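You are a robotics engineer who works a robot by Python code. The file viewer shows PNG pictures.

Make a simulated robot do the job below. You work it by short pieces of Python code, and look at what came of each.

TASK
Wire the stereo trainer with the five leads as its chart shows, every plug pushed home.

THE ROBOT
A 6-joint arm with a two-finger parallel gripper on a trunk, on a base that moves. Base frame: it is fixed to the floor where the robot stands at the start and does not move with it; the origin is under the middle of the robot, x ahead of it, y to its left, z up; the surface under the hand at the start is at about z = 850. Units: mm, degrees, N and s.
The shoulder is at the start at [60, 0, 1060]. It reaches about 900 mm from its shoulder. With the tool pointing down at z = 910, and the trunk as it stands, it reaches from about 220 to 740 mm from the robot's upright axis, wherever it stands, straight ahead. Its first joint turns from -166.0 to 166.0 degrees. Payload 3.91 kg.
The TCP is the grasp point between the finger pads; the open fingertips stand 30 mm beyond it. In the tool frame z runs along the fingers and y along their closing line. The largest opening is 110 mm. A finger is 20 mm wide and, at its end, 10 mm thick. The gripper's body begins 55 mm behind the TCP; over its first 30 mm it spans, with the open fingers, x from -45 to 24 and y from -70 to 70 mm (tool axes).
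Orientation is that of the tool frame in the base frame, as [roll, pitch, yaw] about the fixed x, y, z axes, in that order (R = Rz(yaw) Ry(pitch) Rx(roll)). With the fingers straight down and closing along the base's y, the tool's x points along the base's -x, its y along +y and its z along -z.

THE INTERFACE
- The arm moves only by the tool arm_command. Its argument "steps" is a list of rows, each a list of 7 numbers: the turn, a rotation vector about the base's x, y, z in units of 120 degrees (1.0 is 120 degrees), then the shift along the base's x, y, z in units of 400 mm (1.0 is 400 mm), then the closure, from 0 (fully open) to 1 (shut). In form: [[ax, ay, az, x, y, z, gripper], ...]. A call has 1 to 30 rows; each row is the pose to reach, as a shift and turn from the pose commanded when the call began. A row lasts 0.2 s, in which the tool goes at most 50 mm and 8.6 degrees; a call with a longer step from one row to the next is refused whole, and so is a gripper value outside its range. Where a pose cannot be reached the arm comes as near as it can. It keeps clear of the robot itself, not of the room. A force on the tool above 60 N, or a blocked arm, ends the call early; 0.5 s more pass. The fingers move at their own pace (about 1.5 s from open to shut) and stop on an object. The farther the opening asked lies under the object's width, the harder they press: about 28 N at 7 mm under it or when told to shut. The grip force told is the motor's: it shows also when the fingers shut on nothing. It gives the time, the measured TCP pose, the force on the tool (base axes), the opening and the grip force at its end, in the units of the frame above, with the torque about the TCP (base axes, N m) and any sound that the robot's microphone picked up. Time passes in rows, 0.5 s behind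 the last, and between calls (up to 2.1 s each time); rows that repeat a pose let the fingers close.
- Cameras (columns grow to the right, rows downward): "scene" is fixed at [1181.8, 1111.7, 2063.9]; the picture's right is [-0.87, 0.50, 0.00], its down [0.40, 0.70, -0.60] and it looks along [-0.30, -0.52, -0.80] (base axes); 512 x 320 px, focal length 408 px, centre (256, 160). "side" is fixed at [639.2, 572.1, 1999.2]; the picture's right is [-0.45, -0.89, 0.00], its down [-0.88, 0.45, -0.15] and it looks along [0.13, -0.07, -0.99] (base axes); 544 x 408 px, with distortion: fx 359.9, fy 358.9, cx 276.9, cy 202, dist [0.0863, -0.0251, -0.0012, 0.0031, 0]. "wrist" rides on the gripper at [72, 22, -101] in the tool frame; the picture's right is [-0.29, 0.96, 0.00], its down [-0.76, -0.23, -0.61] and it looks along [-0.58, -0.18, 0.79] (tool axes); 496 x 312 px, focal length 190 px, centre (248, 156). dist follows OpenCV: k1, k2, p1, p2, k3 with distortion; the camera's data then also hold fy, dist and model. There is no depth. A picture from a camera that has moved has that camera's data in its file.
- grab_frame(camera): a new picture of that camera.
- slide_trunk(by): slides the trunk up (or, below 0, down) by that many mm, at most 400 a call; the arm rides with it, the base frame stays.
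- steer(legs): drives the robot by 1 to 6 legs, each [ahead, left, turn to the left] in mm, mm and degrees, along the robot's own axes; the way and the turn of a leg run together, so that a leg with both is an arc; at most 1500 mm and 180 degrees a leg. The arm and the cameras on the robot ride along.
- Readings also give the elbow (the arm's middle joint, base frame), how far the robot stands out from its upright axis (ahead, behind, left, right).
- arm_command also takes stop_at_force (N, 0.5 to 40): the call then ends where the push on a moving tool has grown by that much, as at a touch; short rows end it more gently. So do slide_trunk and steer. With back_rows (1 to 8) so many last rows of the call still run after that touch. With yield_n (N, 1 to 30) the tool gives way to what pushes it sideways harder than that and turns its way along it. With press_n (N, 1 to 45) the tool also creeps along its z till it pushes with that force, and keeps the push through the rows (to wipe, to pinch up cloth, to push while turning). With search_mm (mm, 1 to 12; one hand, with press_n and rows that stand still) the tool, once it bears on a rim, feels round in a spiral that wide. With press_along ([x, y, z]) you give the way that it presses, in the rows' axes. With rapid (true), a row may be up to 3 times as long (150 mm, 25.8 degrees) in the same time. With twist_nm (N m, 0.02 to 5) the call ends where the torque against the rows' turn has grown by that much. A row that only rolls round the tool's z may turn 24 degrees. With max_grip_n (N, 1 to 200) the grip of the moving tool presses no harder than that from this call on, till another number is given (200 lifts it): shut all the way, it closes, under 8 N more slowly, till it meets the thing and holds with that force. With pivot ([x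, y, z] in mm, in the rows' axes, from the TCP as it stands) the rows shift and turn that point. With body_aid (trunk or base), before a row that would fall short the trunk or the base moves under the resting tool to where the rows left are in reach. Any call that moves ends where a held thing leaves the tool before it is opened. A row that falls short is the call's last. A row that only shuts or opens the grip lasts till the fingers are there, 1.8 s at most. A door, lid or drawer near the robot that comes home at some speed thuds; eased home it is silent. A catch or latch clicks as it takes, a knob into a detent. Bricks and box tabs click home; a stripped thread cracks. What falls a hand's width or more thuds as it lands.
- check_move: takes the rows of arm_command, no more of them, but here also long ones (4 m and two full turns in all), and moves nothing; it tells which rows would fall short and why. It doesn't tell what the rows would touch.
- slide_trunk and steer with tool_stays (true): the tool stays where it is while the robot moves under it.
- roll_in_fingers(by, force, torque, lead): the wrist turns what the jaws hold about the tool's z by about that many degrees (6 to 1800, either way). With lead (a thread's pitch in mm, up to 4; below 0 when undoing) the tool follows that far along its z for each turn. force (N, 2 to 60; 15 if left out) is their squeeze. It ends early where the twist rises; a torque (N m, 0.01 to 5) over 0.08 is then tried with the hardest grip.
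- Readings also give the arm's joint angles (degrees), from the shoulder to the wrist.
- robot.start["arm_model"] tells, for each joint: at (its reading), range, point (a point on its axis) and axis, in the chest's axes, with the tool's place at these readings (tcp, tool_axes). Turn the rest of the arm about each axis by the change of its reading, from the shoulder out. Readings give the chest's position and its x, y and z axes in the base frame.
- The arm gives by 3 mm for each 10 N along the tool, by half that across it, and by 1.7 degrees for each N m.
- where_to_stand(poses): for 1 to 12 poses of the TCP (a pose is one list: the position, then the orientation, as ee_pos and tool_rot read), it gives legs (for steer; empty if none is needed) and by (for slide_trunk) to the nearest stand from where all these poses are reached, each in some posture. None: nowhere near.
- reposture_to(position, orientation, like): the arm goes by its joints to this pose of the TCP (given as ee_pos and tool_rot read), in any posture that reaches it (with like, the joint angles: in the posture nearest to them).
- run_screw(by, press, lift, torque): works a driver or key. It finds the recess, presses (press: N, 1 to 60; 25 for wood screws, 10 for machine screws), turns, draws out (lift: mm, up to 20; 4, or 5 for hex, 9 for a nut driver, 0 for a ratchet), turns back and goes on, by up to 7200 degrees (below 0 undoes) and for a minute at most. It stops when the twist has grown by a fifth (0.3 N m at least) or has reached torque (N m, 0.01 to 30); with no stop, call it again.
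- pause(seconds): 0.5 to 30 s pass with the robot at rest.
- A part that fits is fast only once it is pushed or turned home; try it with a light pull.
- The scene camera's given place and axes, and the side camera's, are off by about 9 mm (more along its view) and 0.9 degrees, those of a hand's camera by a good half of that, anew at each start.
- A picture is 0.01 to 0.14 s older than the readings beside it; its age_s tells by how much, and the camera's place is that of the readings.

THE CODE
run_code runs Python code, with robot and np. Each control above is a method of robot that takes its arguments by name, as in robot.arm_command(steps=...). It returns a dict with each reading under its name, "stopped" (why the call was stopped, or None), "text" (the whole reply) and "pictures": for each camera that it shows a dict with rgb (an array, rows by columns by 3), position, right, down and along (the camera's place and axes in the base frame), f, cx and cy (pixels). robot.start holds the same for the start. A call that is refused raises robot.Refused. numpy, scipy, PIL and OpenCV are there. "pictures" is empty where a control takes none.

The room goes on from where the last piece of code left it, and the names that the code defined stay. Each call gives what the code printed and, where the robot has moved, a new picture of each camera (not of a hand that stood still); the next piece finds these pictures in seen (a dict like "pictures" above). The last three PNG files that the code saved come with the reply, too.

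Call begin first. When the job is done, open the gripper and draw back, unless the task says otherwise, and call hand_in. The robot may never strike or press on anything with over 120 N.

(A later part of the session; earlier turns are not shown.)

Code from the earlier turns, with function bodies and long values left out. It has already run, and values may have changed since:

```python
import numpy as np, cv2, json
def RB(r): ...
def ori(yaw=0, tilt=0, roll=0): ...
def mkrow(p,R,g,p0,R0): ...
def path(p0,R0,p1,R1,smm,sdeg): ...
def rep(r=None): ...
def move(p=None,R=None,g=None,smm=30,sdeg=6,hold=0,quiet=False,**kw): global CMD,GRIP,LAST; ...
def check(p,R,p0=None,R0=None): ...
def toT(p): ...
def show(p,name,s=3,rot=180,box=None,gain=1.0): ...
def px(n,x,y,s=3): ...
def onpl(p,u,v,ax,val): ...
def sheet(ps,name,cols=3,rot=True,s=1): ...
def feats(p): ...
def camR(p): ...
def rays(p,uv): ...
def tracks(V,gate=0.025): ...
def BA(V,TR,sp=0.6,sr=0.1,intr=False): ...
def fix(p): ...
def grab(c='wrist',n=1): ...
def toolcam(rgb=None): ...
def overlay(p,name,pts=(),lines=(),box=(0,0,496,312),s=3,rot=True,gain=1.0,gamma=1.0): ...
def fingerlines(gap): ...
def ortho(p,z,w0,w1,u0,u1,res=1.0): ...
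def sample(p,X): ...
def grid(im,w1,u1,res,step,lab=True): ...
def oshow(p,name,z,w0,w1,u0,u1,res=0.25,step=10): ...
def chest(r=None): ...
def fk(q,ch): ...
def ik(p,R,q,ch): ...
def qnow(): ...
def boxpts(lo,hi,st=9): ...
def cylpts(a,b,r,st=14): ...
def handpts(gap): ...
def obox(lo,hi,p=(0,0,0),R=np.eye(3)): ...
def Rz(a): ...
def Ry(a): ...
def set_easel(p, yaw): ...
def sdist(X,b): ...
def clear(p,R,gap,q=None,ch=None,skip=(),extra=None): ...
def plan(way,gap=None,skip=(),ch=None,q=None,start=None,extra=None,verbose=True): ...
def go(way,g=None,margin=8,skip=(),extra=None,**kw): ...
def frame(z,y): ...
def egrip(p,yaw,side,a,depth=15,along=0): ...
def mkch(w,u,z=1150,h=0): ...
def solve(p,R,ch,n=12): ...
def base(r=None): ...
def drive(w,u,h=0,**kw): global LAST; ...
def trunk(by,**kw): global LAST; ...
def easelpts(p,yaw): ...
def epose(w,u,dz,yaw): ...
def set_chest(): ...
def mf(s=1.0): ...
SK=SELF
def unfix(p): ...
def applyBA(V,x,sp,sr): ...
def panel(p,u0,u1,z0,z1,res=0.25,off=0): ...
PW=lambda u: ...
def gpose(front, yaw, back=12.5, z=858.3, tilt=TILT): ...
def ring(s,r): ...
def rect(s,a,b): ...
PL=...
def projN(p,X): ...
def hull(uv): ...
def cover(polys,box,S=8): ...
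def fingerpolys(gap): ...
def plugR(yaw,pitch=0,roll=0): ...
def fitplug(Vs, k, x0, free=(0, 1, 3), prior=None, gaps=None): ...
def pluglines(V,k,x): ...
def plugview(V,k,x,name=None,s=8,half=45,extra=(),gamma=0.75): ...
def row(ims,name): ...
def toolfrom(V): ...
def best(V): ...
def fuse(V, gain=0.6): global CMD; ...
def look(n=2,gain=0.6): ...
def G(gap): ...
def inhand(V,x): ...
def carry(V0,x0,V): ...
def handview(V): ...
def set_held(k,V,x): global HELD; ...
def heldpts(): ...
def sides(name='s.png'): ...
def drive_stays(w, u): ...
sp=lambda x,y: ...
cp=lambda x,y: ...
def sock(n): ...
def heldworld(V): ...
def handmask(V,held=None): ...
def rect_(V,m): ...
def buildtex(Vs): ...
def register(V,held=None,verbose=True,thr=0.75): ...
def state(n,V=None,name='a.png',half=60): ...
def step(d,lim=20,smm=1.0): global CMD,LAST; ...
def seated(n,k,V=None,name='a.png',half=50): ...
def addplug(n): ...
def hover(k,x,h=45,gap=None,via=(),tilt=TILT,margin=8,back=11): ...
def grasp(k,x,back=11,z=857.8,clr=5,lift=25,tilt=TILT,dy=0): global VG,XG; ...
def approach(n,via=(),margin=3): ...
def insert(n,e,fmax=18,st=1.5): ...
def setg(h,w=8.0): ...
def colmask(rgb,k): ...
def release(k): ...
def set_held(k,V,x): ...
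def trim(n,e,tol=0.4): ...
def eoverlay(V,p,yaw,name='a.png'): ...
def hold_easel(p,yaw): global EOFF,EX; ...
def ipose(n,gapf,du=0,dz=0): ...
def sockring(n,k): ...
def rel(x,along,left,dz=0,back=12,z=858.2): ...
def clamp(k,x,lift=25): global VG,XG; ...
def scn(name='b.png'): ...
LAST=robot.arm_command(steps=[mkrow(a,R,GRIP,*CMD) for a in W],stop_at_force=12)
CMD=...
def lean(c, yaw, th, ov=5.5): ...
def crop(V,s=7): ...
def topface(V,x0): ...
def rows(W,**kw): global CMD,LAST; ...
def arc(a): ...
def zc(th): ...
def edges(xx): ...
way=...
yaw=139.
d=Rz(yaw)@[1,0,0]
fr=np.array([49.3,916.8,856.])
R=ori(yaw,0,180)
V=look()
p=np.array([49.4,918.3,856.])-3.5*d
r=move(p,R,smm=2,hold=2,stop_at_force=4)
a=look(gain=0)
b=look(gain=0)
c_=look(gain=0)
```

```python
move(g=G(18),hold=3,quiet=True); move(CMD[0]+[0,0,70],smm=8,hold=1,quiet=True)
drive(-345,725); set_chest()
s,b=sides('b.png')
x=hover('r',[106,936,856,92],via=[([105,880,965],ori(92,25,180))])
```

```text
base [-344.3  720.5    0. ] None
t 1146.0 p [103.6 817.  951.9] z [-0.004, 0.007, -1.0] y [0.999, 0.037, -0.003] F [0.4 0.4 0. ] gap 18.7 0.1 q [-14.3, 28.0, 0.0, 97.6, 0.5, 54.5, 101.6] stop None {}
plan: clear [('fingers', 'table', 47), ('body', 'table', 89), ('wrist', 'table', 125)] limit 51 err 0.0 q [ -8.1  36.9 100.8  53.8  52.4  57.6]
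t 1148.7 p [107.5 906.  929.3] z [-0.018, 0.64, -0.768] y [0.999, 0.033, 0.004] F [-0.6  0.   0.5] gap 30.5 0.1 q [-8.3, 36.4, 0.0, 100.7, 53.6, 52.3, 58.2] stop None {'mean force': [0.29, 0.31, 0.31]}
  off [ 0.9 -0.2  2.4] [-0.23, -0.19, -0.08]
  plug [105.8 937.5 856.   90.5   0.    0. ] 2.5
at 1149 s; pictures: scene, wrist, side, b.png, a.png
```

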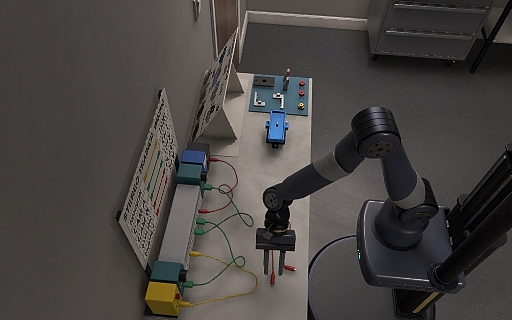

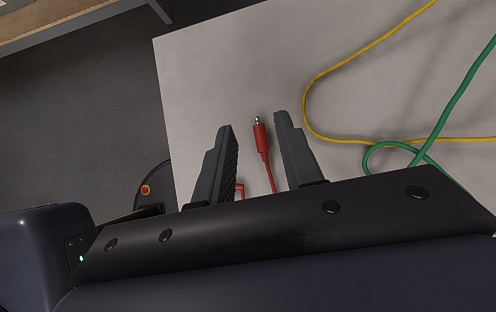

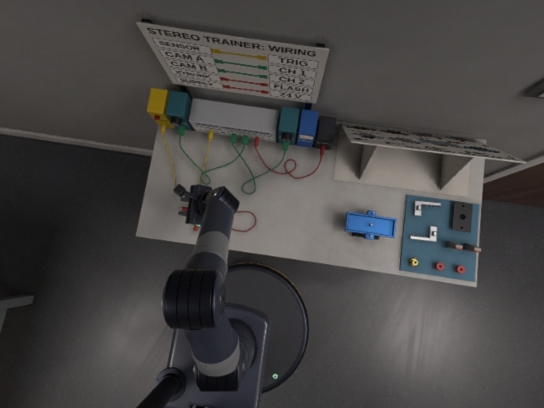

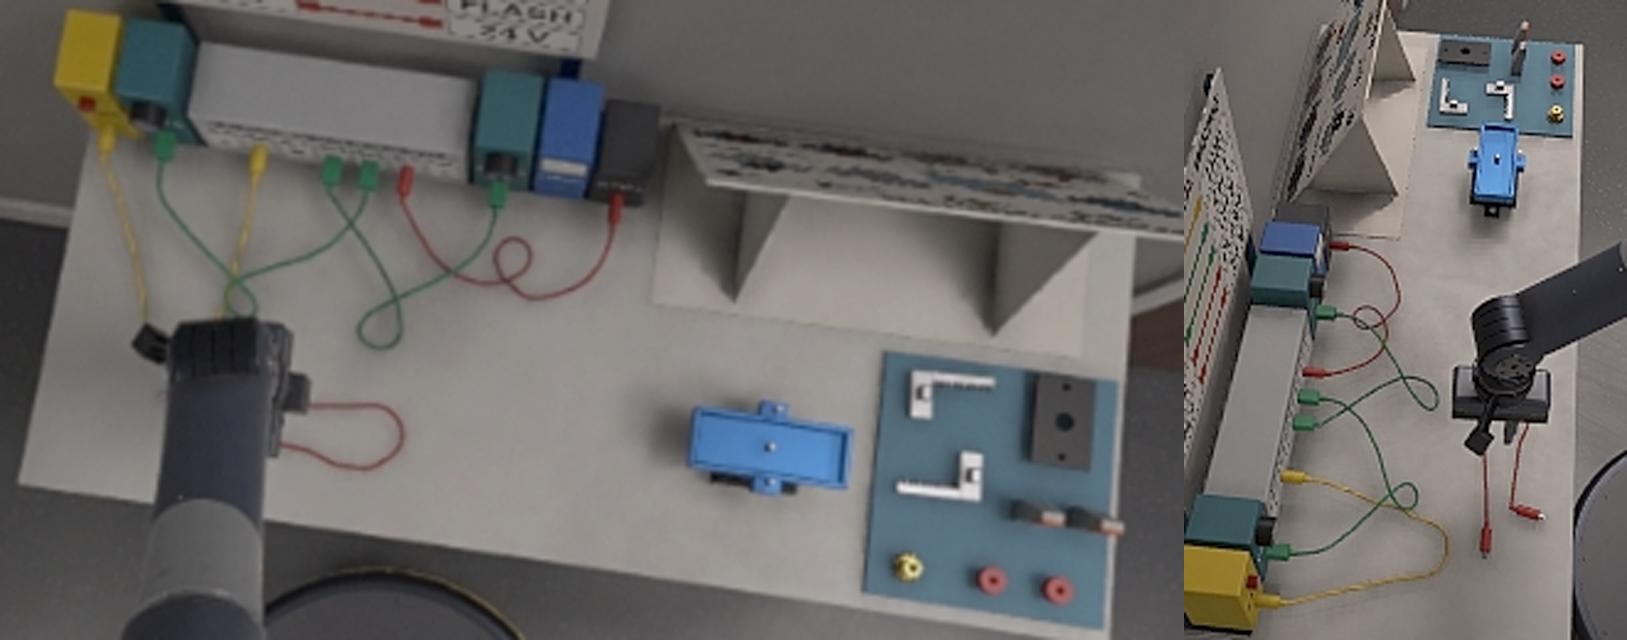

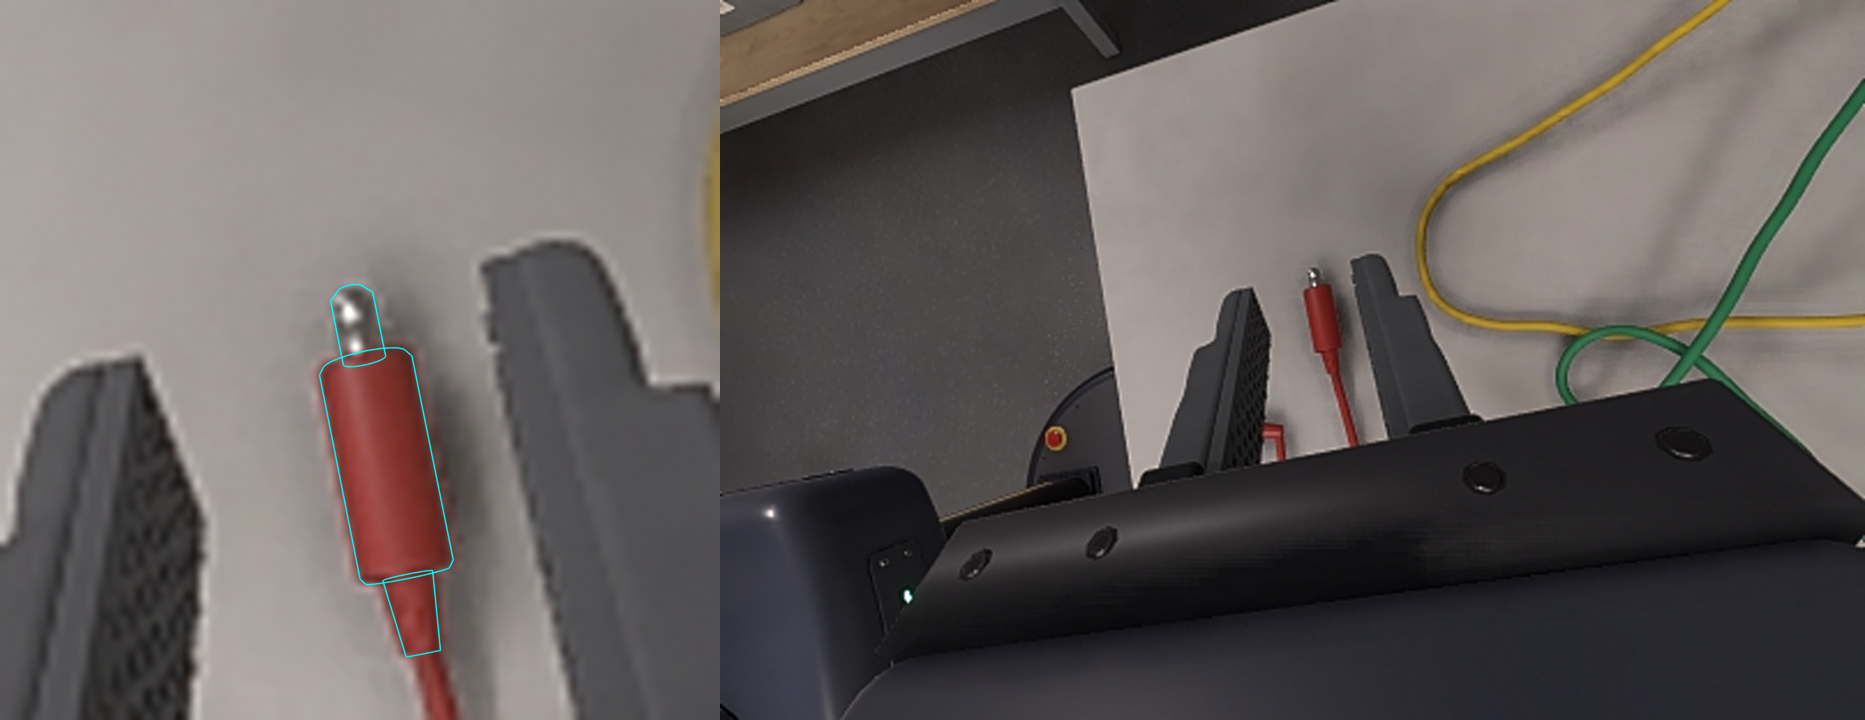

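```python
grasp('r',x,back=10.5,z=857.9); print(HELD,LAST['finger_gap'])
via=[([130,850,975],ori(88,40,180)),([170,680,990],ori(55,40,180)),([235,590,975],ori(5,40,180))]
p,R=ipose('STROBE',PL['r']['L']+8)
plan(via+[(p+[-12,0,35],R),(p,R)],skip=SK,extra=heldpts(),verbose=2)
```

```text
plan: clear [('fingers', 'table', 20), ('body', 'table', 63), ('wrist', 'table', 99)] limit 50 err 0.0 q [ -8.5  40.  101.9  57.6  49.   54.1]
t 1149.8 p [106.7 907.9 899.3] z [-0.006, 0.644, -0.765] y [1.0, 0.006, -0.003] F [-0.1  0.4  0. ] gap 21.8 0.1 q [-8.4, 40.1, 0.0, 102.1, 57.9, 48.9, 53.9] stop None {'mean force': [-0.13, -0.21, -0.28]}
  off [ 0.1  0.6 -0.1] [0.11, 0.14, -0.15]
  plug [105.8 939.4 856.   90.4   0.    0. ] 6.8
t 1152.5 p [106.  911.1 879.9] z [-0.005, 0.643, -0.766] y [1.0, 0.004, -0.003] F [0.5 0.2 0.4] gap 17.5 0.1 q [-8.8, 43.0, 0.0, 101.8, 60.1, 47.3, 51.1] stop None {'mean force': [-0.29, -0.13, 0.5]}
  off [ 0.4  0.5 -1. ] [0.03, 0.16, -0.11]
t 1154.3 p [105.8 910.6 880.2] z [-0.006, 0.643, -0.766] y [1.0, 0.005, -0.004] F [-1.6 -0.1  0. ] gap 11.4 27.7 q [-8.8, 42.9, 0.0, 101.8, 59.9, 47.4, 51.2] stop None {'mean force': [0.14, -0.03, -0.07]}
  off [ 0.2  0.1 -0.6] [0.0, 0.22, -0.08]
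  z [879.9 880.2 880.9]
held [ 28.2   1.  -24.4   0.    0.    0. ] 5.1
t 1155.7 p [106.7 910.4 905.1] z [-0.006, 0.643, -0.766] y [1.0, 0.005, -0.004] F [ 0.2  0.5 -0.4] gap 11.4 27.9 q [-8.8, 39.4, 0.0, 101.8, 57.2, 49.3, 55.3] stop None {}
  off [ 0.7  0.9 -0.3] [0.02, 0.17, -0.11]
{'k': 'r', 'x': array([ 28.2,   1. , -24.4,   0. ,   0. ,   0. ])} 11.4
   q [-0.1 31.9 97.1 47.8 60.1 63.6]
   q [21.  29.8 97.1 50.2 54.5 72.7]
   q [ 19.7  32.3  96.5  49.5  21.  112.8]
   q [ 16.7  42.6  83.8  36.4  18.1 132.2]
   q [ 16.3  47.6  82.   42.2  15.4 126.3]
plan: clear [('held', 'strobe', 7), ('fingers', 'strobe', 18), ('fingers', 'supply', 23)] limit 40 err 0.3 q [ 16.3  47.6  82.   42.2  15.4 126.3]
at 1156 s; pictures: scene, wrist, side, a.png
```

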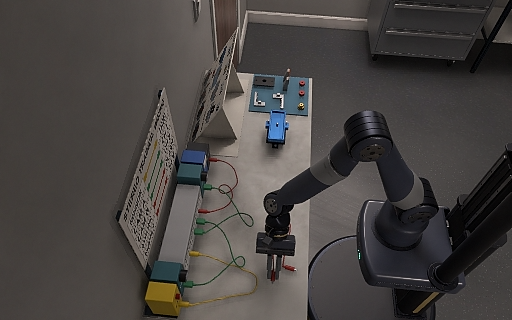

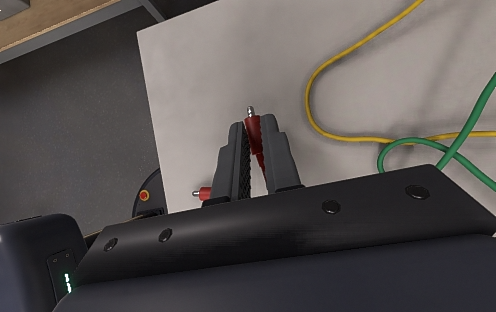

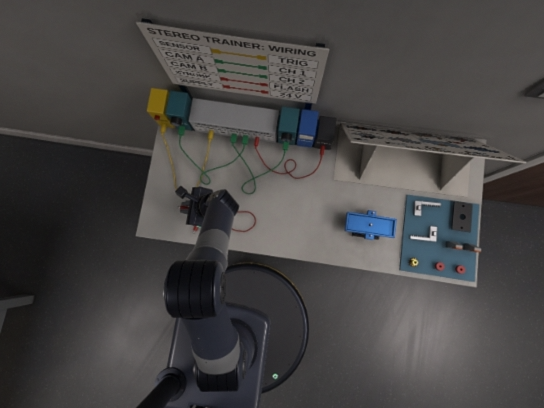

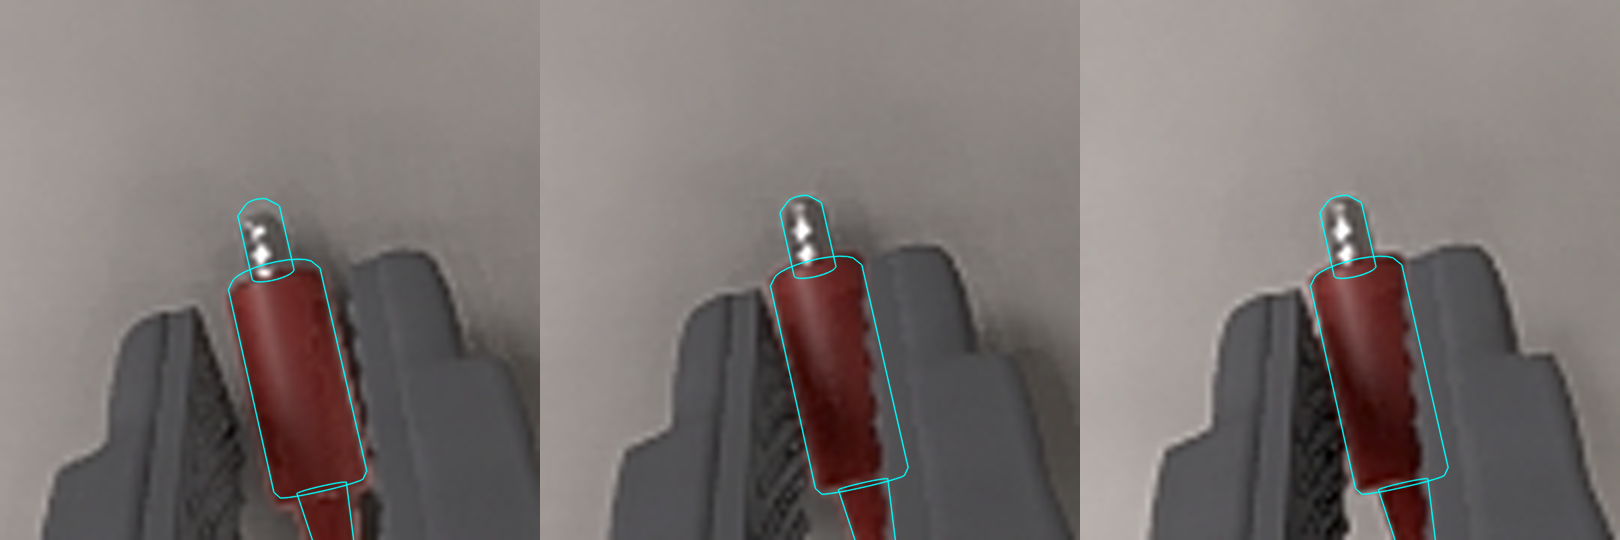

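```python
go(via,skip=SK,extra=heldpts(),smm=9,sdeg=3,hold=1)
e=approach('STROBE'); print(e); sides('b.png')
```

```text
plan: clear [('held', 'table', 36), ('fingers', 'table', 36), ('held', 'lensB', 75)] limit 51 err 0.3 q [ 19.7  32.3  96.5  49.5  21.  112.8]
t 1167.4 p [235.3 591.4 974.6] z [0.64, 0.057, -0.766] y [0.089, -0.996, 0.0] F [ 0.8 -0.5 -0.7] gap 11.4 28.4 q [19.6, 32.3, 0.0, 96.5, 49.4, 20.9, 112.8] stop None {}
plan: clear [('held', 'strobe', 7), ('fingers', 'strobe', 18), ('fingers', 'supply', 23)] limit 40 err 0.3 q [ 16.1  47.7  82.1  42.4  15.2 126.2]
t 1170.2 p [317.1 579.2 913.1] z [0.641, -0.005, -0.767] y [-0.003, -1.0, 0.004] F [-0.7  0.3 -0.2] gap 11.4 27.5 q [16.2, 47.9, 0.0, 82.1, 43.4, 15.2, 124.8] stop None {'mean force': [-0.06, -0.26, -0.3]}
  off [ 0.9 -0.7 -1.1] [-0.17, 0.03, 0.24]
  reg n 7 px 0.05 shift [0.75, -0.57, 0.96] rot [0.03, -0.06, 0.08] sd [0.24, 0.2, 0.17]
  tip-socket [-6.38, -0.09, -0.91] front gap 15.88 ang [0.32, 0.03, -0.14]
  off [ 0.3 -0.7 -1.9] [-0.21, 0.03, 0.25]
  reg n 7 px 0.04 shift [0.57, -0.5, 2.31] rot [0.04, -0.01, 0.01] sd [0.24, 0.18, 0.16]
  tip-socket [-3.19, -0.51, 0.29] front gap 12.69 ang [0.26, -0.02, -0.17]
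[-3.2 -0.5  0.3]
at 1171 s; pictures: scene, wrist, side, a.png, b.png
```

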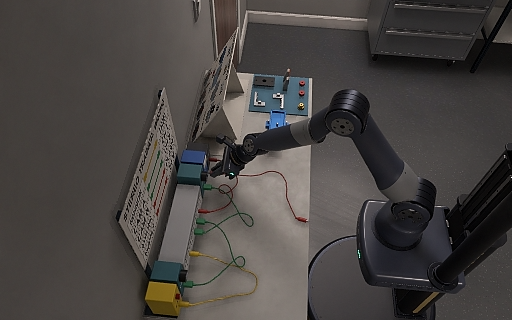

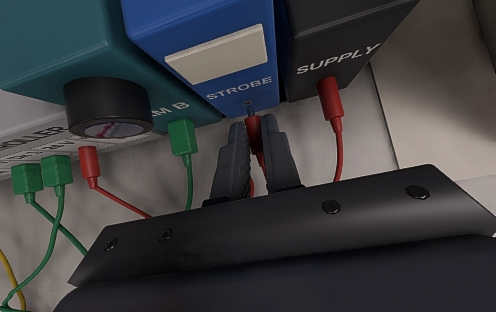

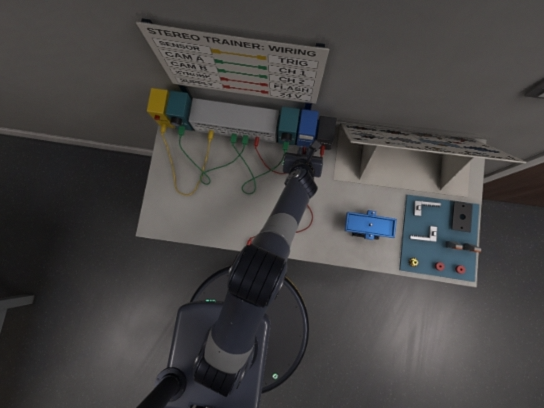

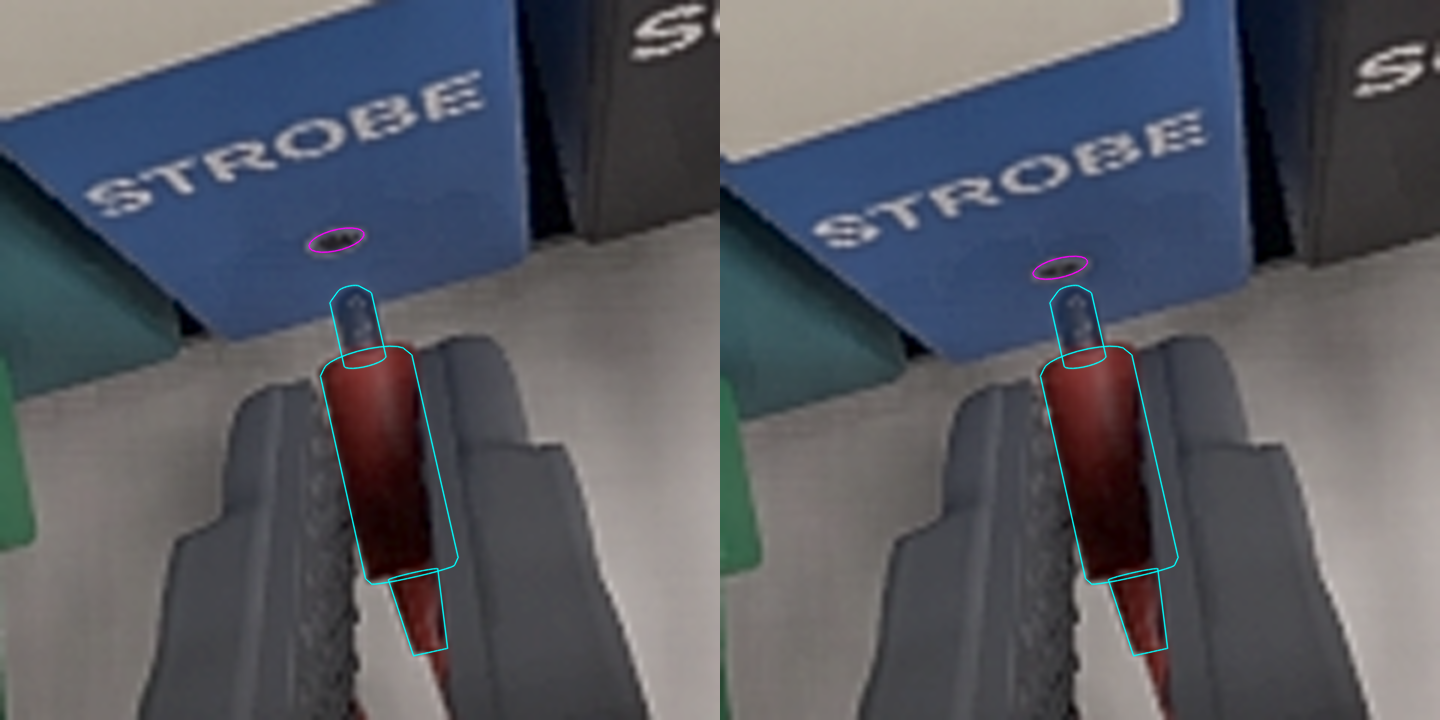

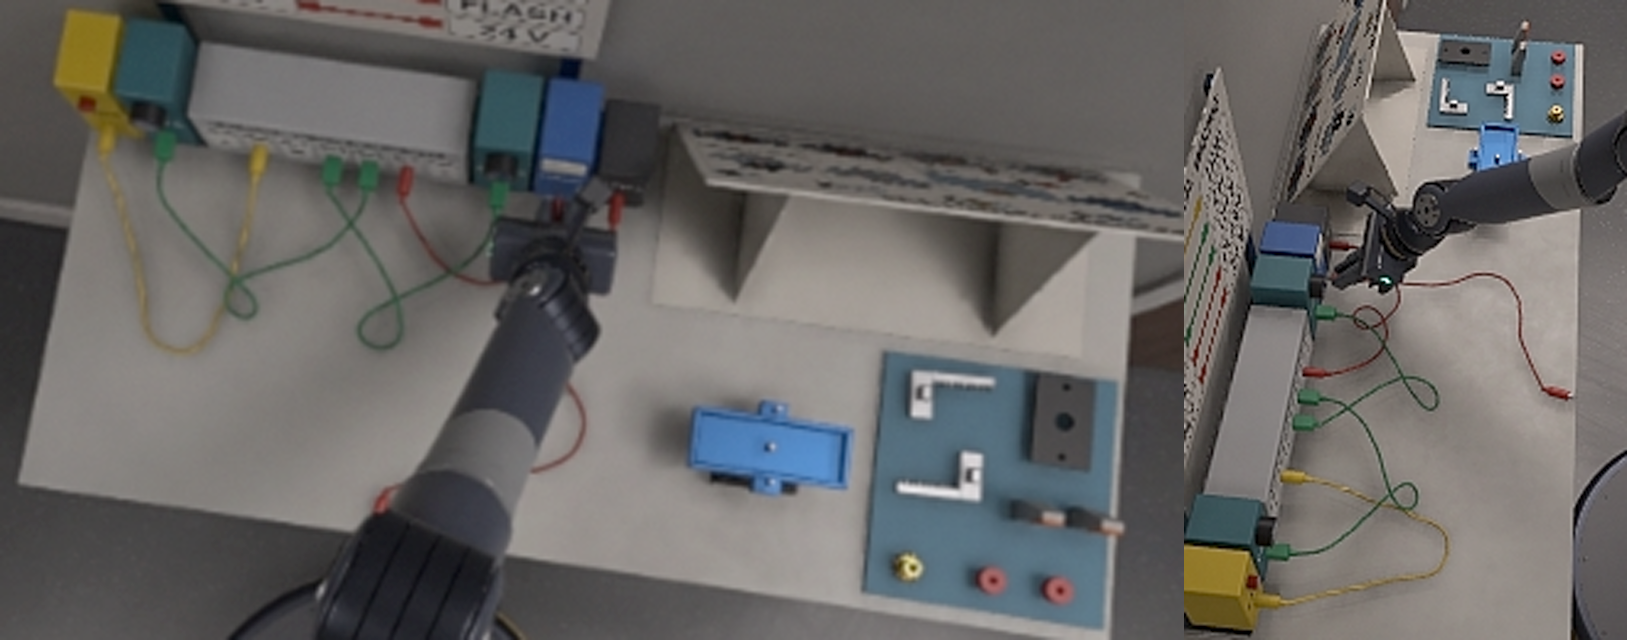

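```python
e=trim('STROBE',e)
snap,e2=insert('STROBE',e,fmax=20)
if snap:
    release('r'); addplug('STROBE'); seated('STROBE','r',None,'b.png'); sides('c.png')
```

```text
off [-0.1 -1.1 -2. ] [-0.21, 0.04, 0.25]
  reg n 6 px 0.05 shift [0.52, -0.49, 2.31] rot [0.06, -0.01, 0.01] sd [0.24, 0.2, 0.17]
  tip-socket [-3.41, -0.54, 0.25] front gap 12.91 ang [0.26, -0.02, -0.15]
  off [ 1.3 -0.5 -0.3] [-0.23, 0.08, 0.28]
  reg n 6 px 0.04 shift [-0.3, -1.4, 0.58] rot [0.02, -0.0, 0.01] sd [0.24, 0.2, 0.16]
  tip-socket [-2.51, -0.52, 0.32] front gap 12.01 ang [0.29, -0.07, -0.21]
  off [ 0.1  0.1 -0.3] [-0.18, 0.04, 0.21]
  reg n 6 px 0.05 shift [0.47, -1.19, 1.82] rot [0.03, -0.02, 0.07] sd [0.24, 0.21, 0.16]
  tip-socket [-2.68, 0.66, 1.6] front gap 12.18 ang [0.28, -0.03, -0.15]
  p [322.7 579.4 913. ] F [ 0.1 -0.1 -0.2] T [0.01, 0.01, 0.0]  []
  p [324.2 579.  913.2] F [-0.9  0.1 -0.6] T [0.02, 0.05, 0.0]  []
  p [324.8 580.5 913.6] F [-2.4 -0.2 -0.5] T [-0.02, 0.06, -0.01]  []
  p [325.4 580.5 913.6] F [-3.6 -0.3 -0.7] T [-0.01, 0.09, 0.02]  []
  p [327.  580.7 913.4] F [-4.5 -0.6 -0.7] T [0.0, 0.1, 0.01]  []
  p [328.3 580.2 914.2] F [-7.  -0.7  1.2] T [-0.05, 0.1, -0.02]  []
  p [326.8 581.5 913.5] F [-9.   0.5  1.4] T [0.04, 0.16, 0.06]  []
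  p [328.9 579.5 914.5] F [-10.8   0.3   0.3] T [0.01, 0.26, 0.01]  []
  p [331.5 579.8 913.4] F [-9.1  0.1  1.5] T [-0.01, 0.15, -0.01]  []
  p [333.2 581.  912.9] F [-9.   0.3 -0.9] T [0.03, 0.19, 0.02]  ['heard: snap']
  p [333.7 581.  912.9] F [-11.5   0.7   0.2] T [0.02, 0.29, 0.03]  []
  p [333.7 581.  912.9] F [-14.9   0.6   1.5] T [-0.0, 0.28, 0.01]  []
  p [333.8 581.  913. ] F [-18.8   0.4   1.1] T [-0.01, 0.37, -0.01]  []
  p [333.8 581.  913.1] F [-20.5   0.4   1. ] T [0.01, 0.4, -0.04]  []
  snap True depth 10.2 of 9.5
  off [-8.8  0.7 -0.5] [0.03, 0.97, 0.31]
  reg n 3 px 0.02 shift [0.31, -1.6, 1.8] rot [-0.02, -0.01, -0.0] sd [0.25, 0.3, 0.19]
  tip-socket [9.53, 0.44, 0.32] front gap -0.03 ang [0.31, -0.96, 0.01]
  p [332.4 581.  913.4] F [-7.   1.  -0.5] T [0.01, 0.21, -0.02]  []
  p [332.2 581.  913.2] F [-2.6 -0.6 -1.1] T [0.0, 0.09, -0.02]  []
  p [332.2 581.1 913.2] F [-0.1 -0.2 -0.7] T [-0.02, 0.05, -0.02]  []
  off [0.7 0.3 0. ] [-0.12, 0.11, 0.25]
t 1198.3 p [292.4 579.5 953.9] z [0.641, -0.005, -0.767] y [-0.003, -1.0, 0.004] F [0.5 1.4 0. ] gap 18.5 0.1 q [17.0, 40.7, 0.0, 86.3, 37.7, 17.8, 130.2] stop None {}
  off [-0.5 -0.9 -0. ] [-0.07, -0.02, 0.01]
  reg n 9 px 0.06 shift [0.2, -0.67, 1.17] rot [-0.02, -0.05, 0.02] sd [0.31, 0.23, 0.24]
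  seat STROBE gap 0.19 du -0.14 cost 2.6
at 1198 s; pictures: scene, wrist, side, a.png, b.png, c.png
```

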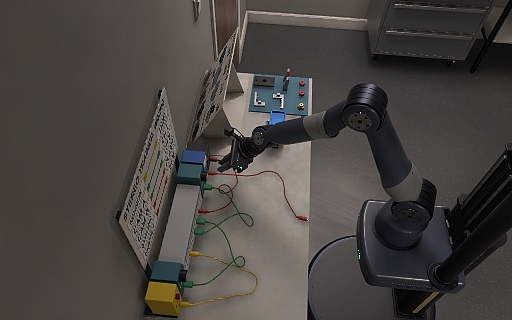

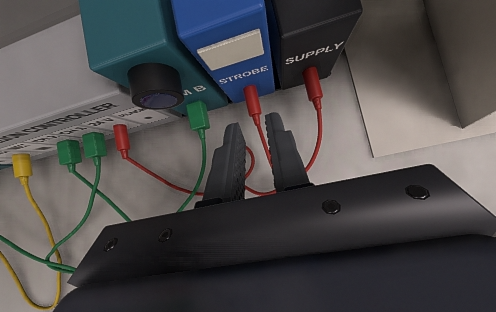

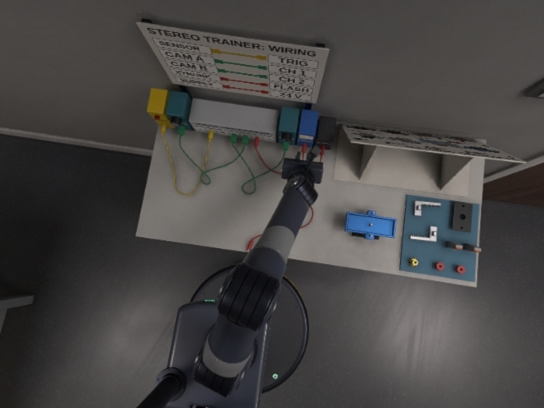

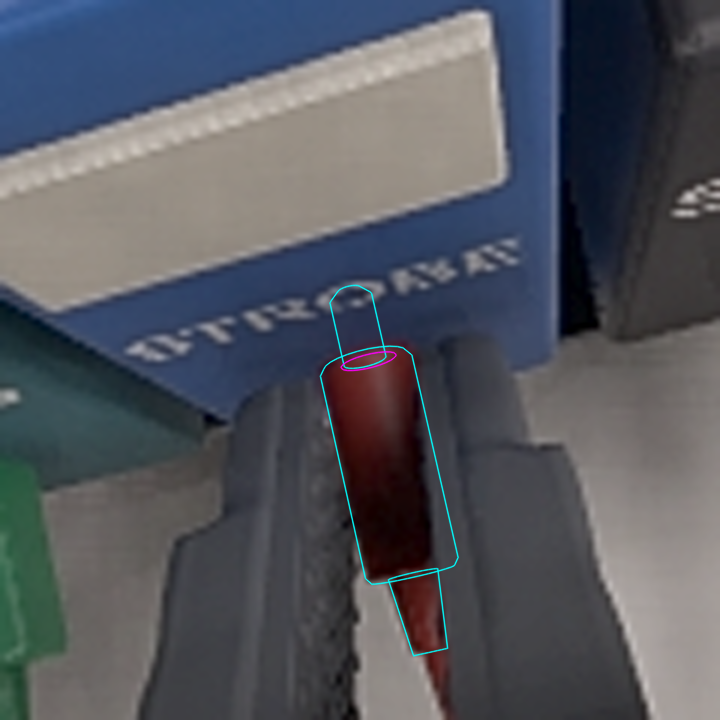

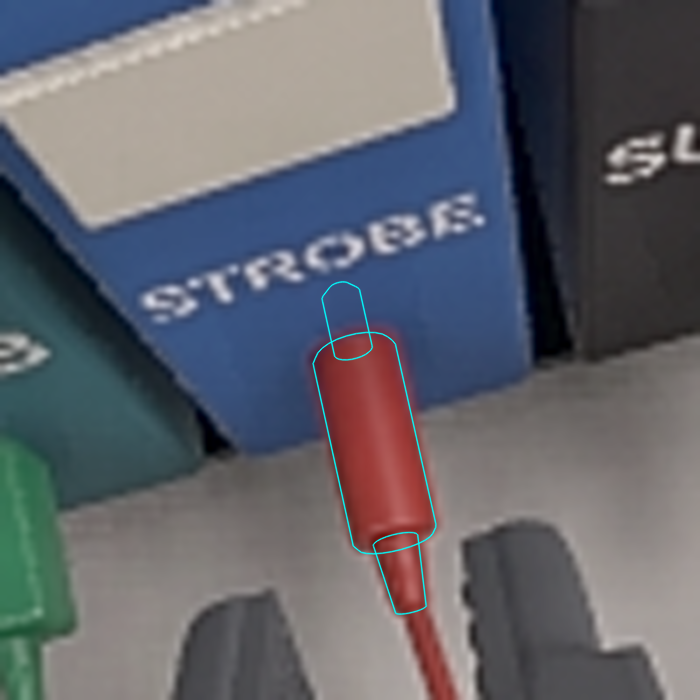

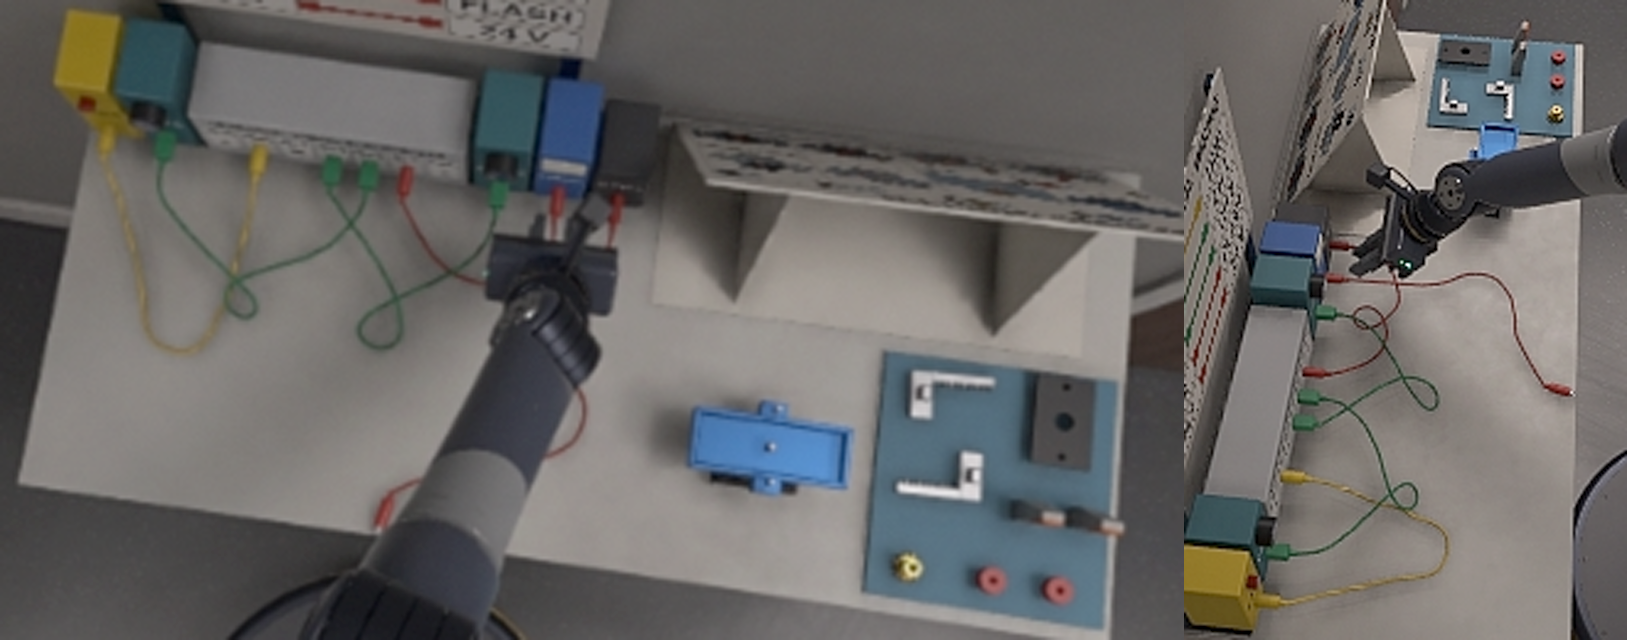

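```python
go([([220,590,1000],ori(15,38,180)),([110,590,1000],ori(90,30,180))],skip=SK,smm=14,sdeg=4,hold=1)
drive(-345,835); set_chest()
s,b=sides('b.png'); oshow(s,'c.png',856,-30,150,600,800,0.25)
x=hover('r',[10,708,856,162],via=[([60,700,975],ori(160,35,180))])
```

```text
plan: clear [('fingers', 'lensB', 40), ('fingers', 'pSTROBE', 44), ('fingers', 'strobe', 53)] limit 36 err 0.3 q [30.1 33.2 85.2 26.  79.1 50.6]
t 1204.3 p [108.4 591.4 999.3] z [0.003, 0.505, -0.863] y [1.0, -0.005, 0.0] F [-0.2  0.8 -0.5] gap 18.5 0.2 q [30.3, 33.1, 0.0, 85.3, 26.3, 79.2, 50.6] stop None {}
base [-341.   831.2   -0.6] None
t 1205.8 p [ 108.9  703.8 1000.3] z [0.005, 0.504, -0.863] y [1.0, -0.01, 0.0] F [-0.5  0.2 -0.8] gap 18.5 0.0 q [30.3, 33.0, 0.0, 85.3, 26.3, 79.2, 50.7] stop None {}
plan: clear [('fingers', 'table', 47), ('body', 'table', 89), ('wrist', 'table', 125)] limit 20 err 0.3 q [20.9 45.7 83.5 -2.3 90.8 -2.7]
t 1209.7 p [ 37.1 698.5 925.6] z [-0.613, 0.197, -0.765] y [0.306, 0.952, 0.0] F [0.2 0.3 0.7] gap 30.3 0.0 q [21.0, 45.5, 0.0, 83.9, -2.3, 90.5, -2.8] stop None {'mean force': [-0.2, -0.8, -0.28]}
  off [-1.6 -0.6 -0.5] [-0.01, 0.03, 0.14]
  plug [  6.1 709.6 856.  168.    0.    0. ] 3.6
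at 1210 s; pictures: scene, wrist, side, b.png, c.png, a.png
```

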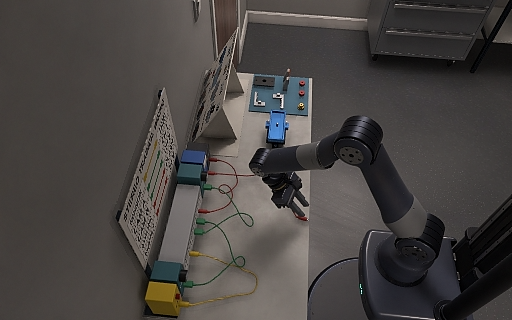

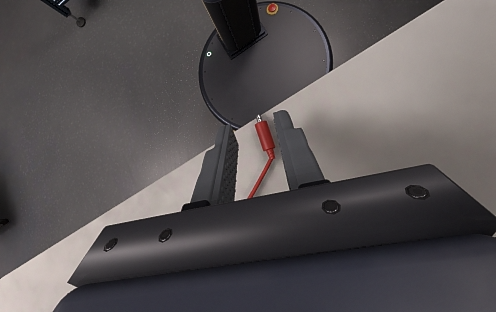

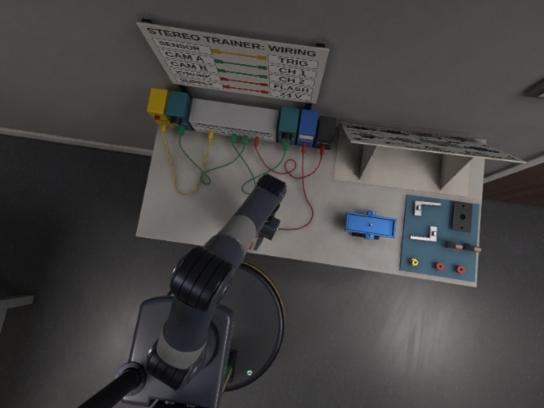

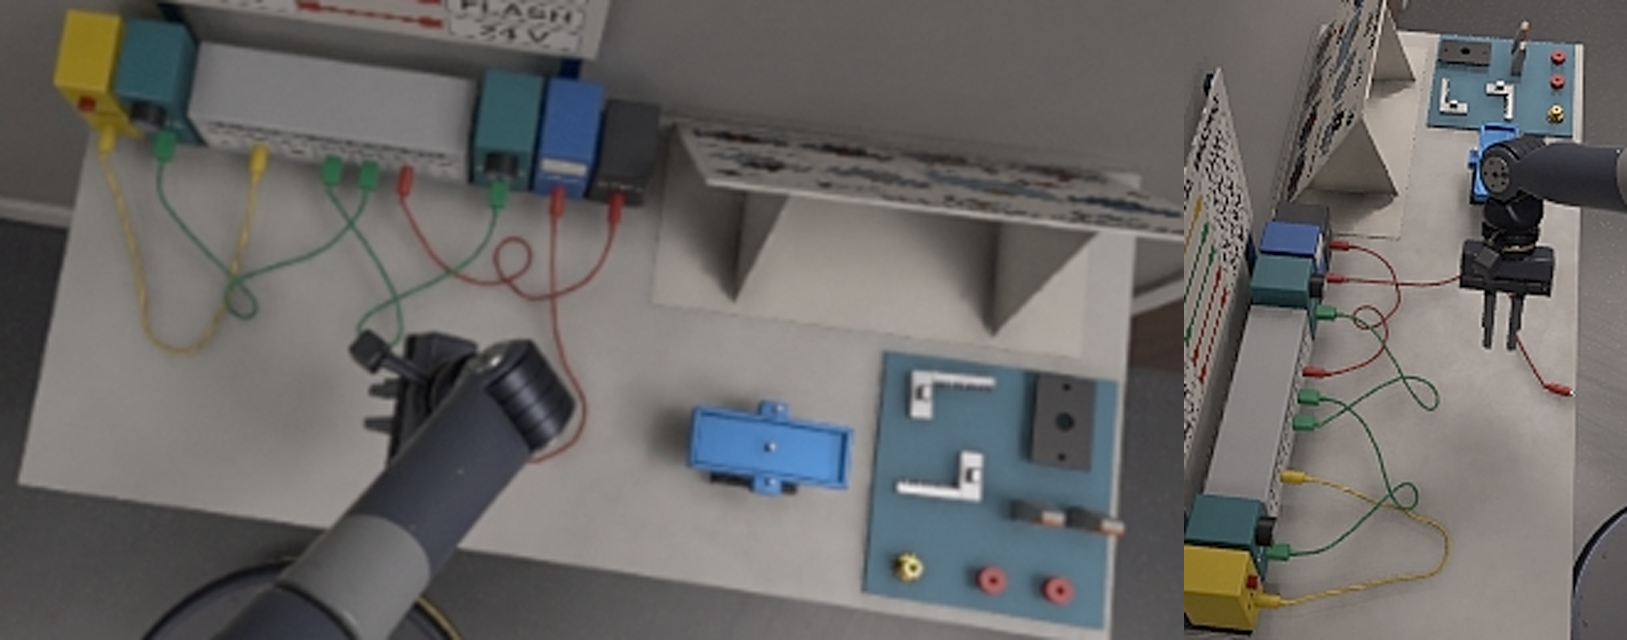

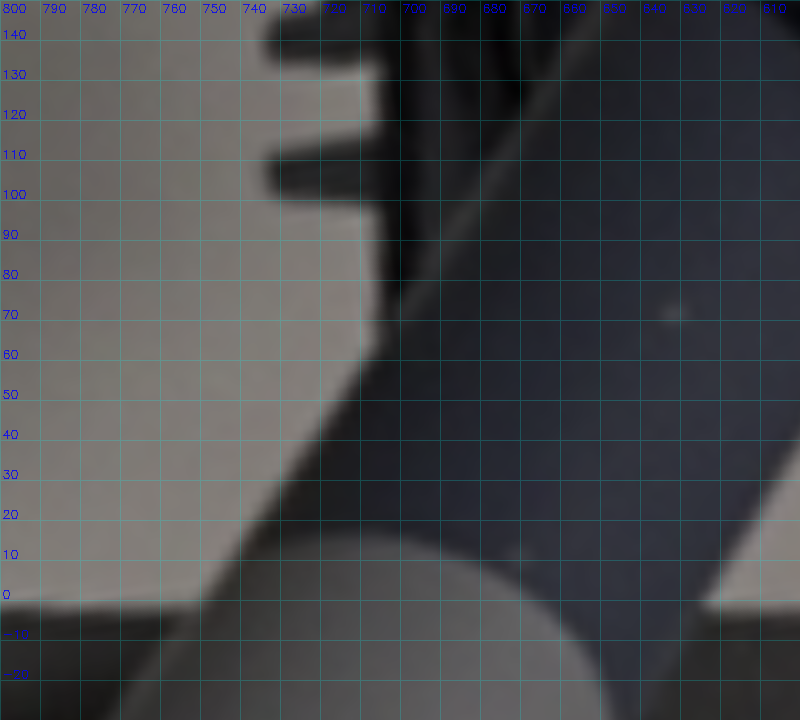

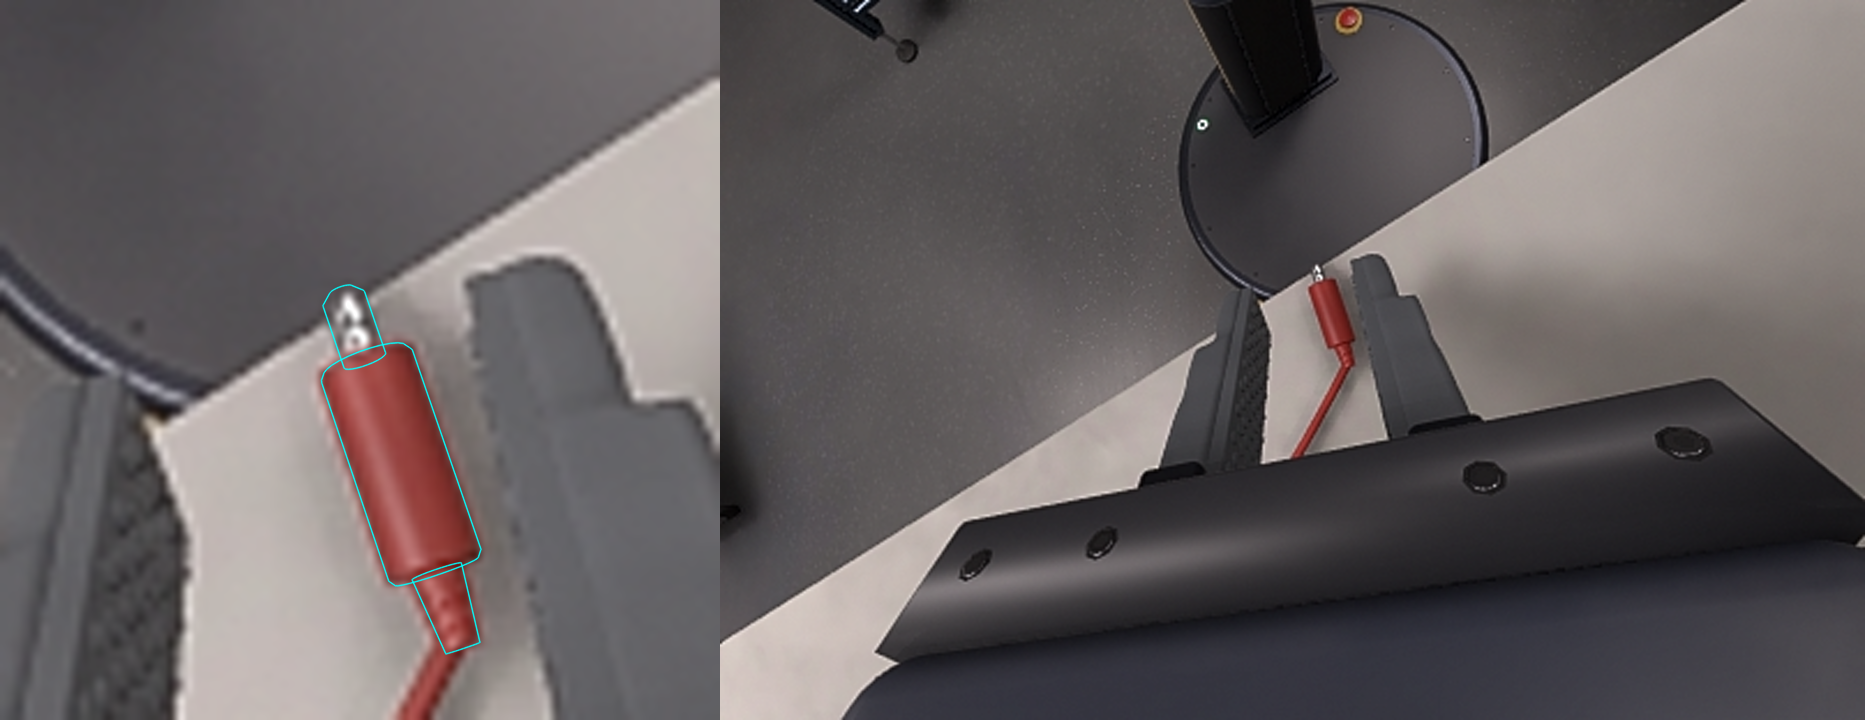

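```python
grasp('r',x,back=11.2,z=857.9); print(HELD,LAST['finger_gap'])
via=[([90,710,975],ori(150,40,180)),([150,730,990],ori(90,40,180)),([200,715,990],ori(40,40,180)),([245,697,975],ori(4,40,180))]
p,R=ipose('FLASH',PL['r']['L']+8)
plan(via+[(p+[-12,0,35],R),(p,R)],skip=SK,extra=heldpts(),verbose=2)
```

```text
plan: clear [('fingers', 'table', 20), ('body', 'table', 63), ('wrist', 'table', 99)] limit 26 err 0.2 q [18.8 48.  85.1 -4.8 86.6 -5.5]
t 1211.1 p [ 37.  703.8 898.5] z [-0.631, 0.138, -0.764] y [0.213, 0.977, -0.0] F [ 0.4 -0.6 -0.3] gap 21.8 0.1 q [18.8, 48.1, 0.0, 84.9, -4.7, 86.9, -5.3] stop None {'mean force': [-0.14, -0.48, -0.22]}
  off [ 0.9  0.5 -0.1] [-0.01, 0.19, -0.26]
  plug [  6.1 710.4 856.  167.7   0.    0. ] 4.5
t 1214.0 p [ 36.4 705.8 881.1] z [-0.626, 0.135, -0.768] y [0.211, 0.977, -0.0] F [0.1 0.1 0.8] gap 17.5 0.0 q [18.8, 50.0, 0.0, 85.4, -4.5, 84.1, -5.1] stop None {'mean force': [0.16, 0.1, 0.16]}
  off [0.6 1.  0.6] [-0.04, -0.27, 0.07]
t 1215.7 p [ 36.1 705.8 880.6] z [-0.627, 0.136, -0.767] y [0.211, 0.977, -0.0] F [-0.4  0.2  0.1] gap 11.1 28.4 q [18.8, 50.0, 0.0, 85.4, -4.5, 84.1, -5.1] stop None {'mean force': [0.05, 0.07, -0.1]}
  off [0.3 1.  0.1] [-0.03, -0.19, 0.07]
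  z [881.5 881.  880.9]
held [ 30.5   0.7 -25.    0.    0.    0. ] 3.5
t 1217.1 p [ 36.8 705.2 907.1] z [-0.626, 0.135, -0.768] y [0.211, 0.977, -0.0] F [-0.3 -0.8 -0.1] gap 11.1 27.8 q [18.8, 46.9, 0.0, 85.3, -4.5, 87.3, -5.4] stop None {}
  off [0.5 0.7 1.8] [-0.03, -0.23, 0.02]
{'k': 'r', 'x': array([ 30.5,   0.8, -25. ,   0. ,   0. ,   0. ])} 11.1
   q [ 20.7  46.1  72.1   5.7 101.4   7.8]
   q [28.  40.8 78.5 34.6 83.8 50.3]
   q [27.4 33.3 91.6 50.5 50.6 80.1]
   q [ 19.6  33.7  94.4  47.4  21.  115.5]
   q [ 16.4  42.4  84.2  36.7  17.9 131.8]
   q [ 16.   47.5  82.4  42.8  15.2 125.6]
plan: clear [('held', 'ctrl', 8), ('fingers', 'pV24', 14), ('fingers', 'ctrl', 21)] limit 14 err 0.3 q [ 16.   47.5  82.4  42.8  15.2 125.6]
at 1217 s; pictures: scene, wrist, side, a.png
```

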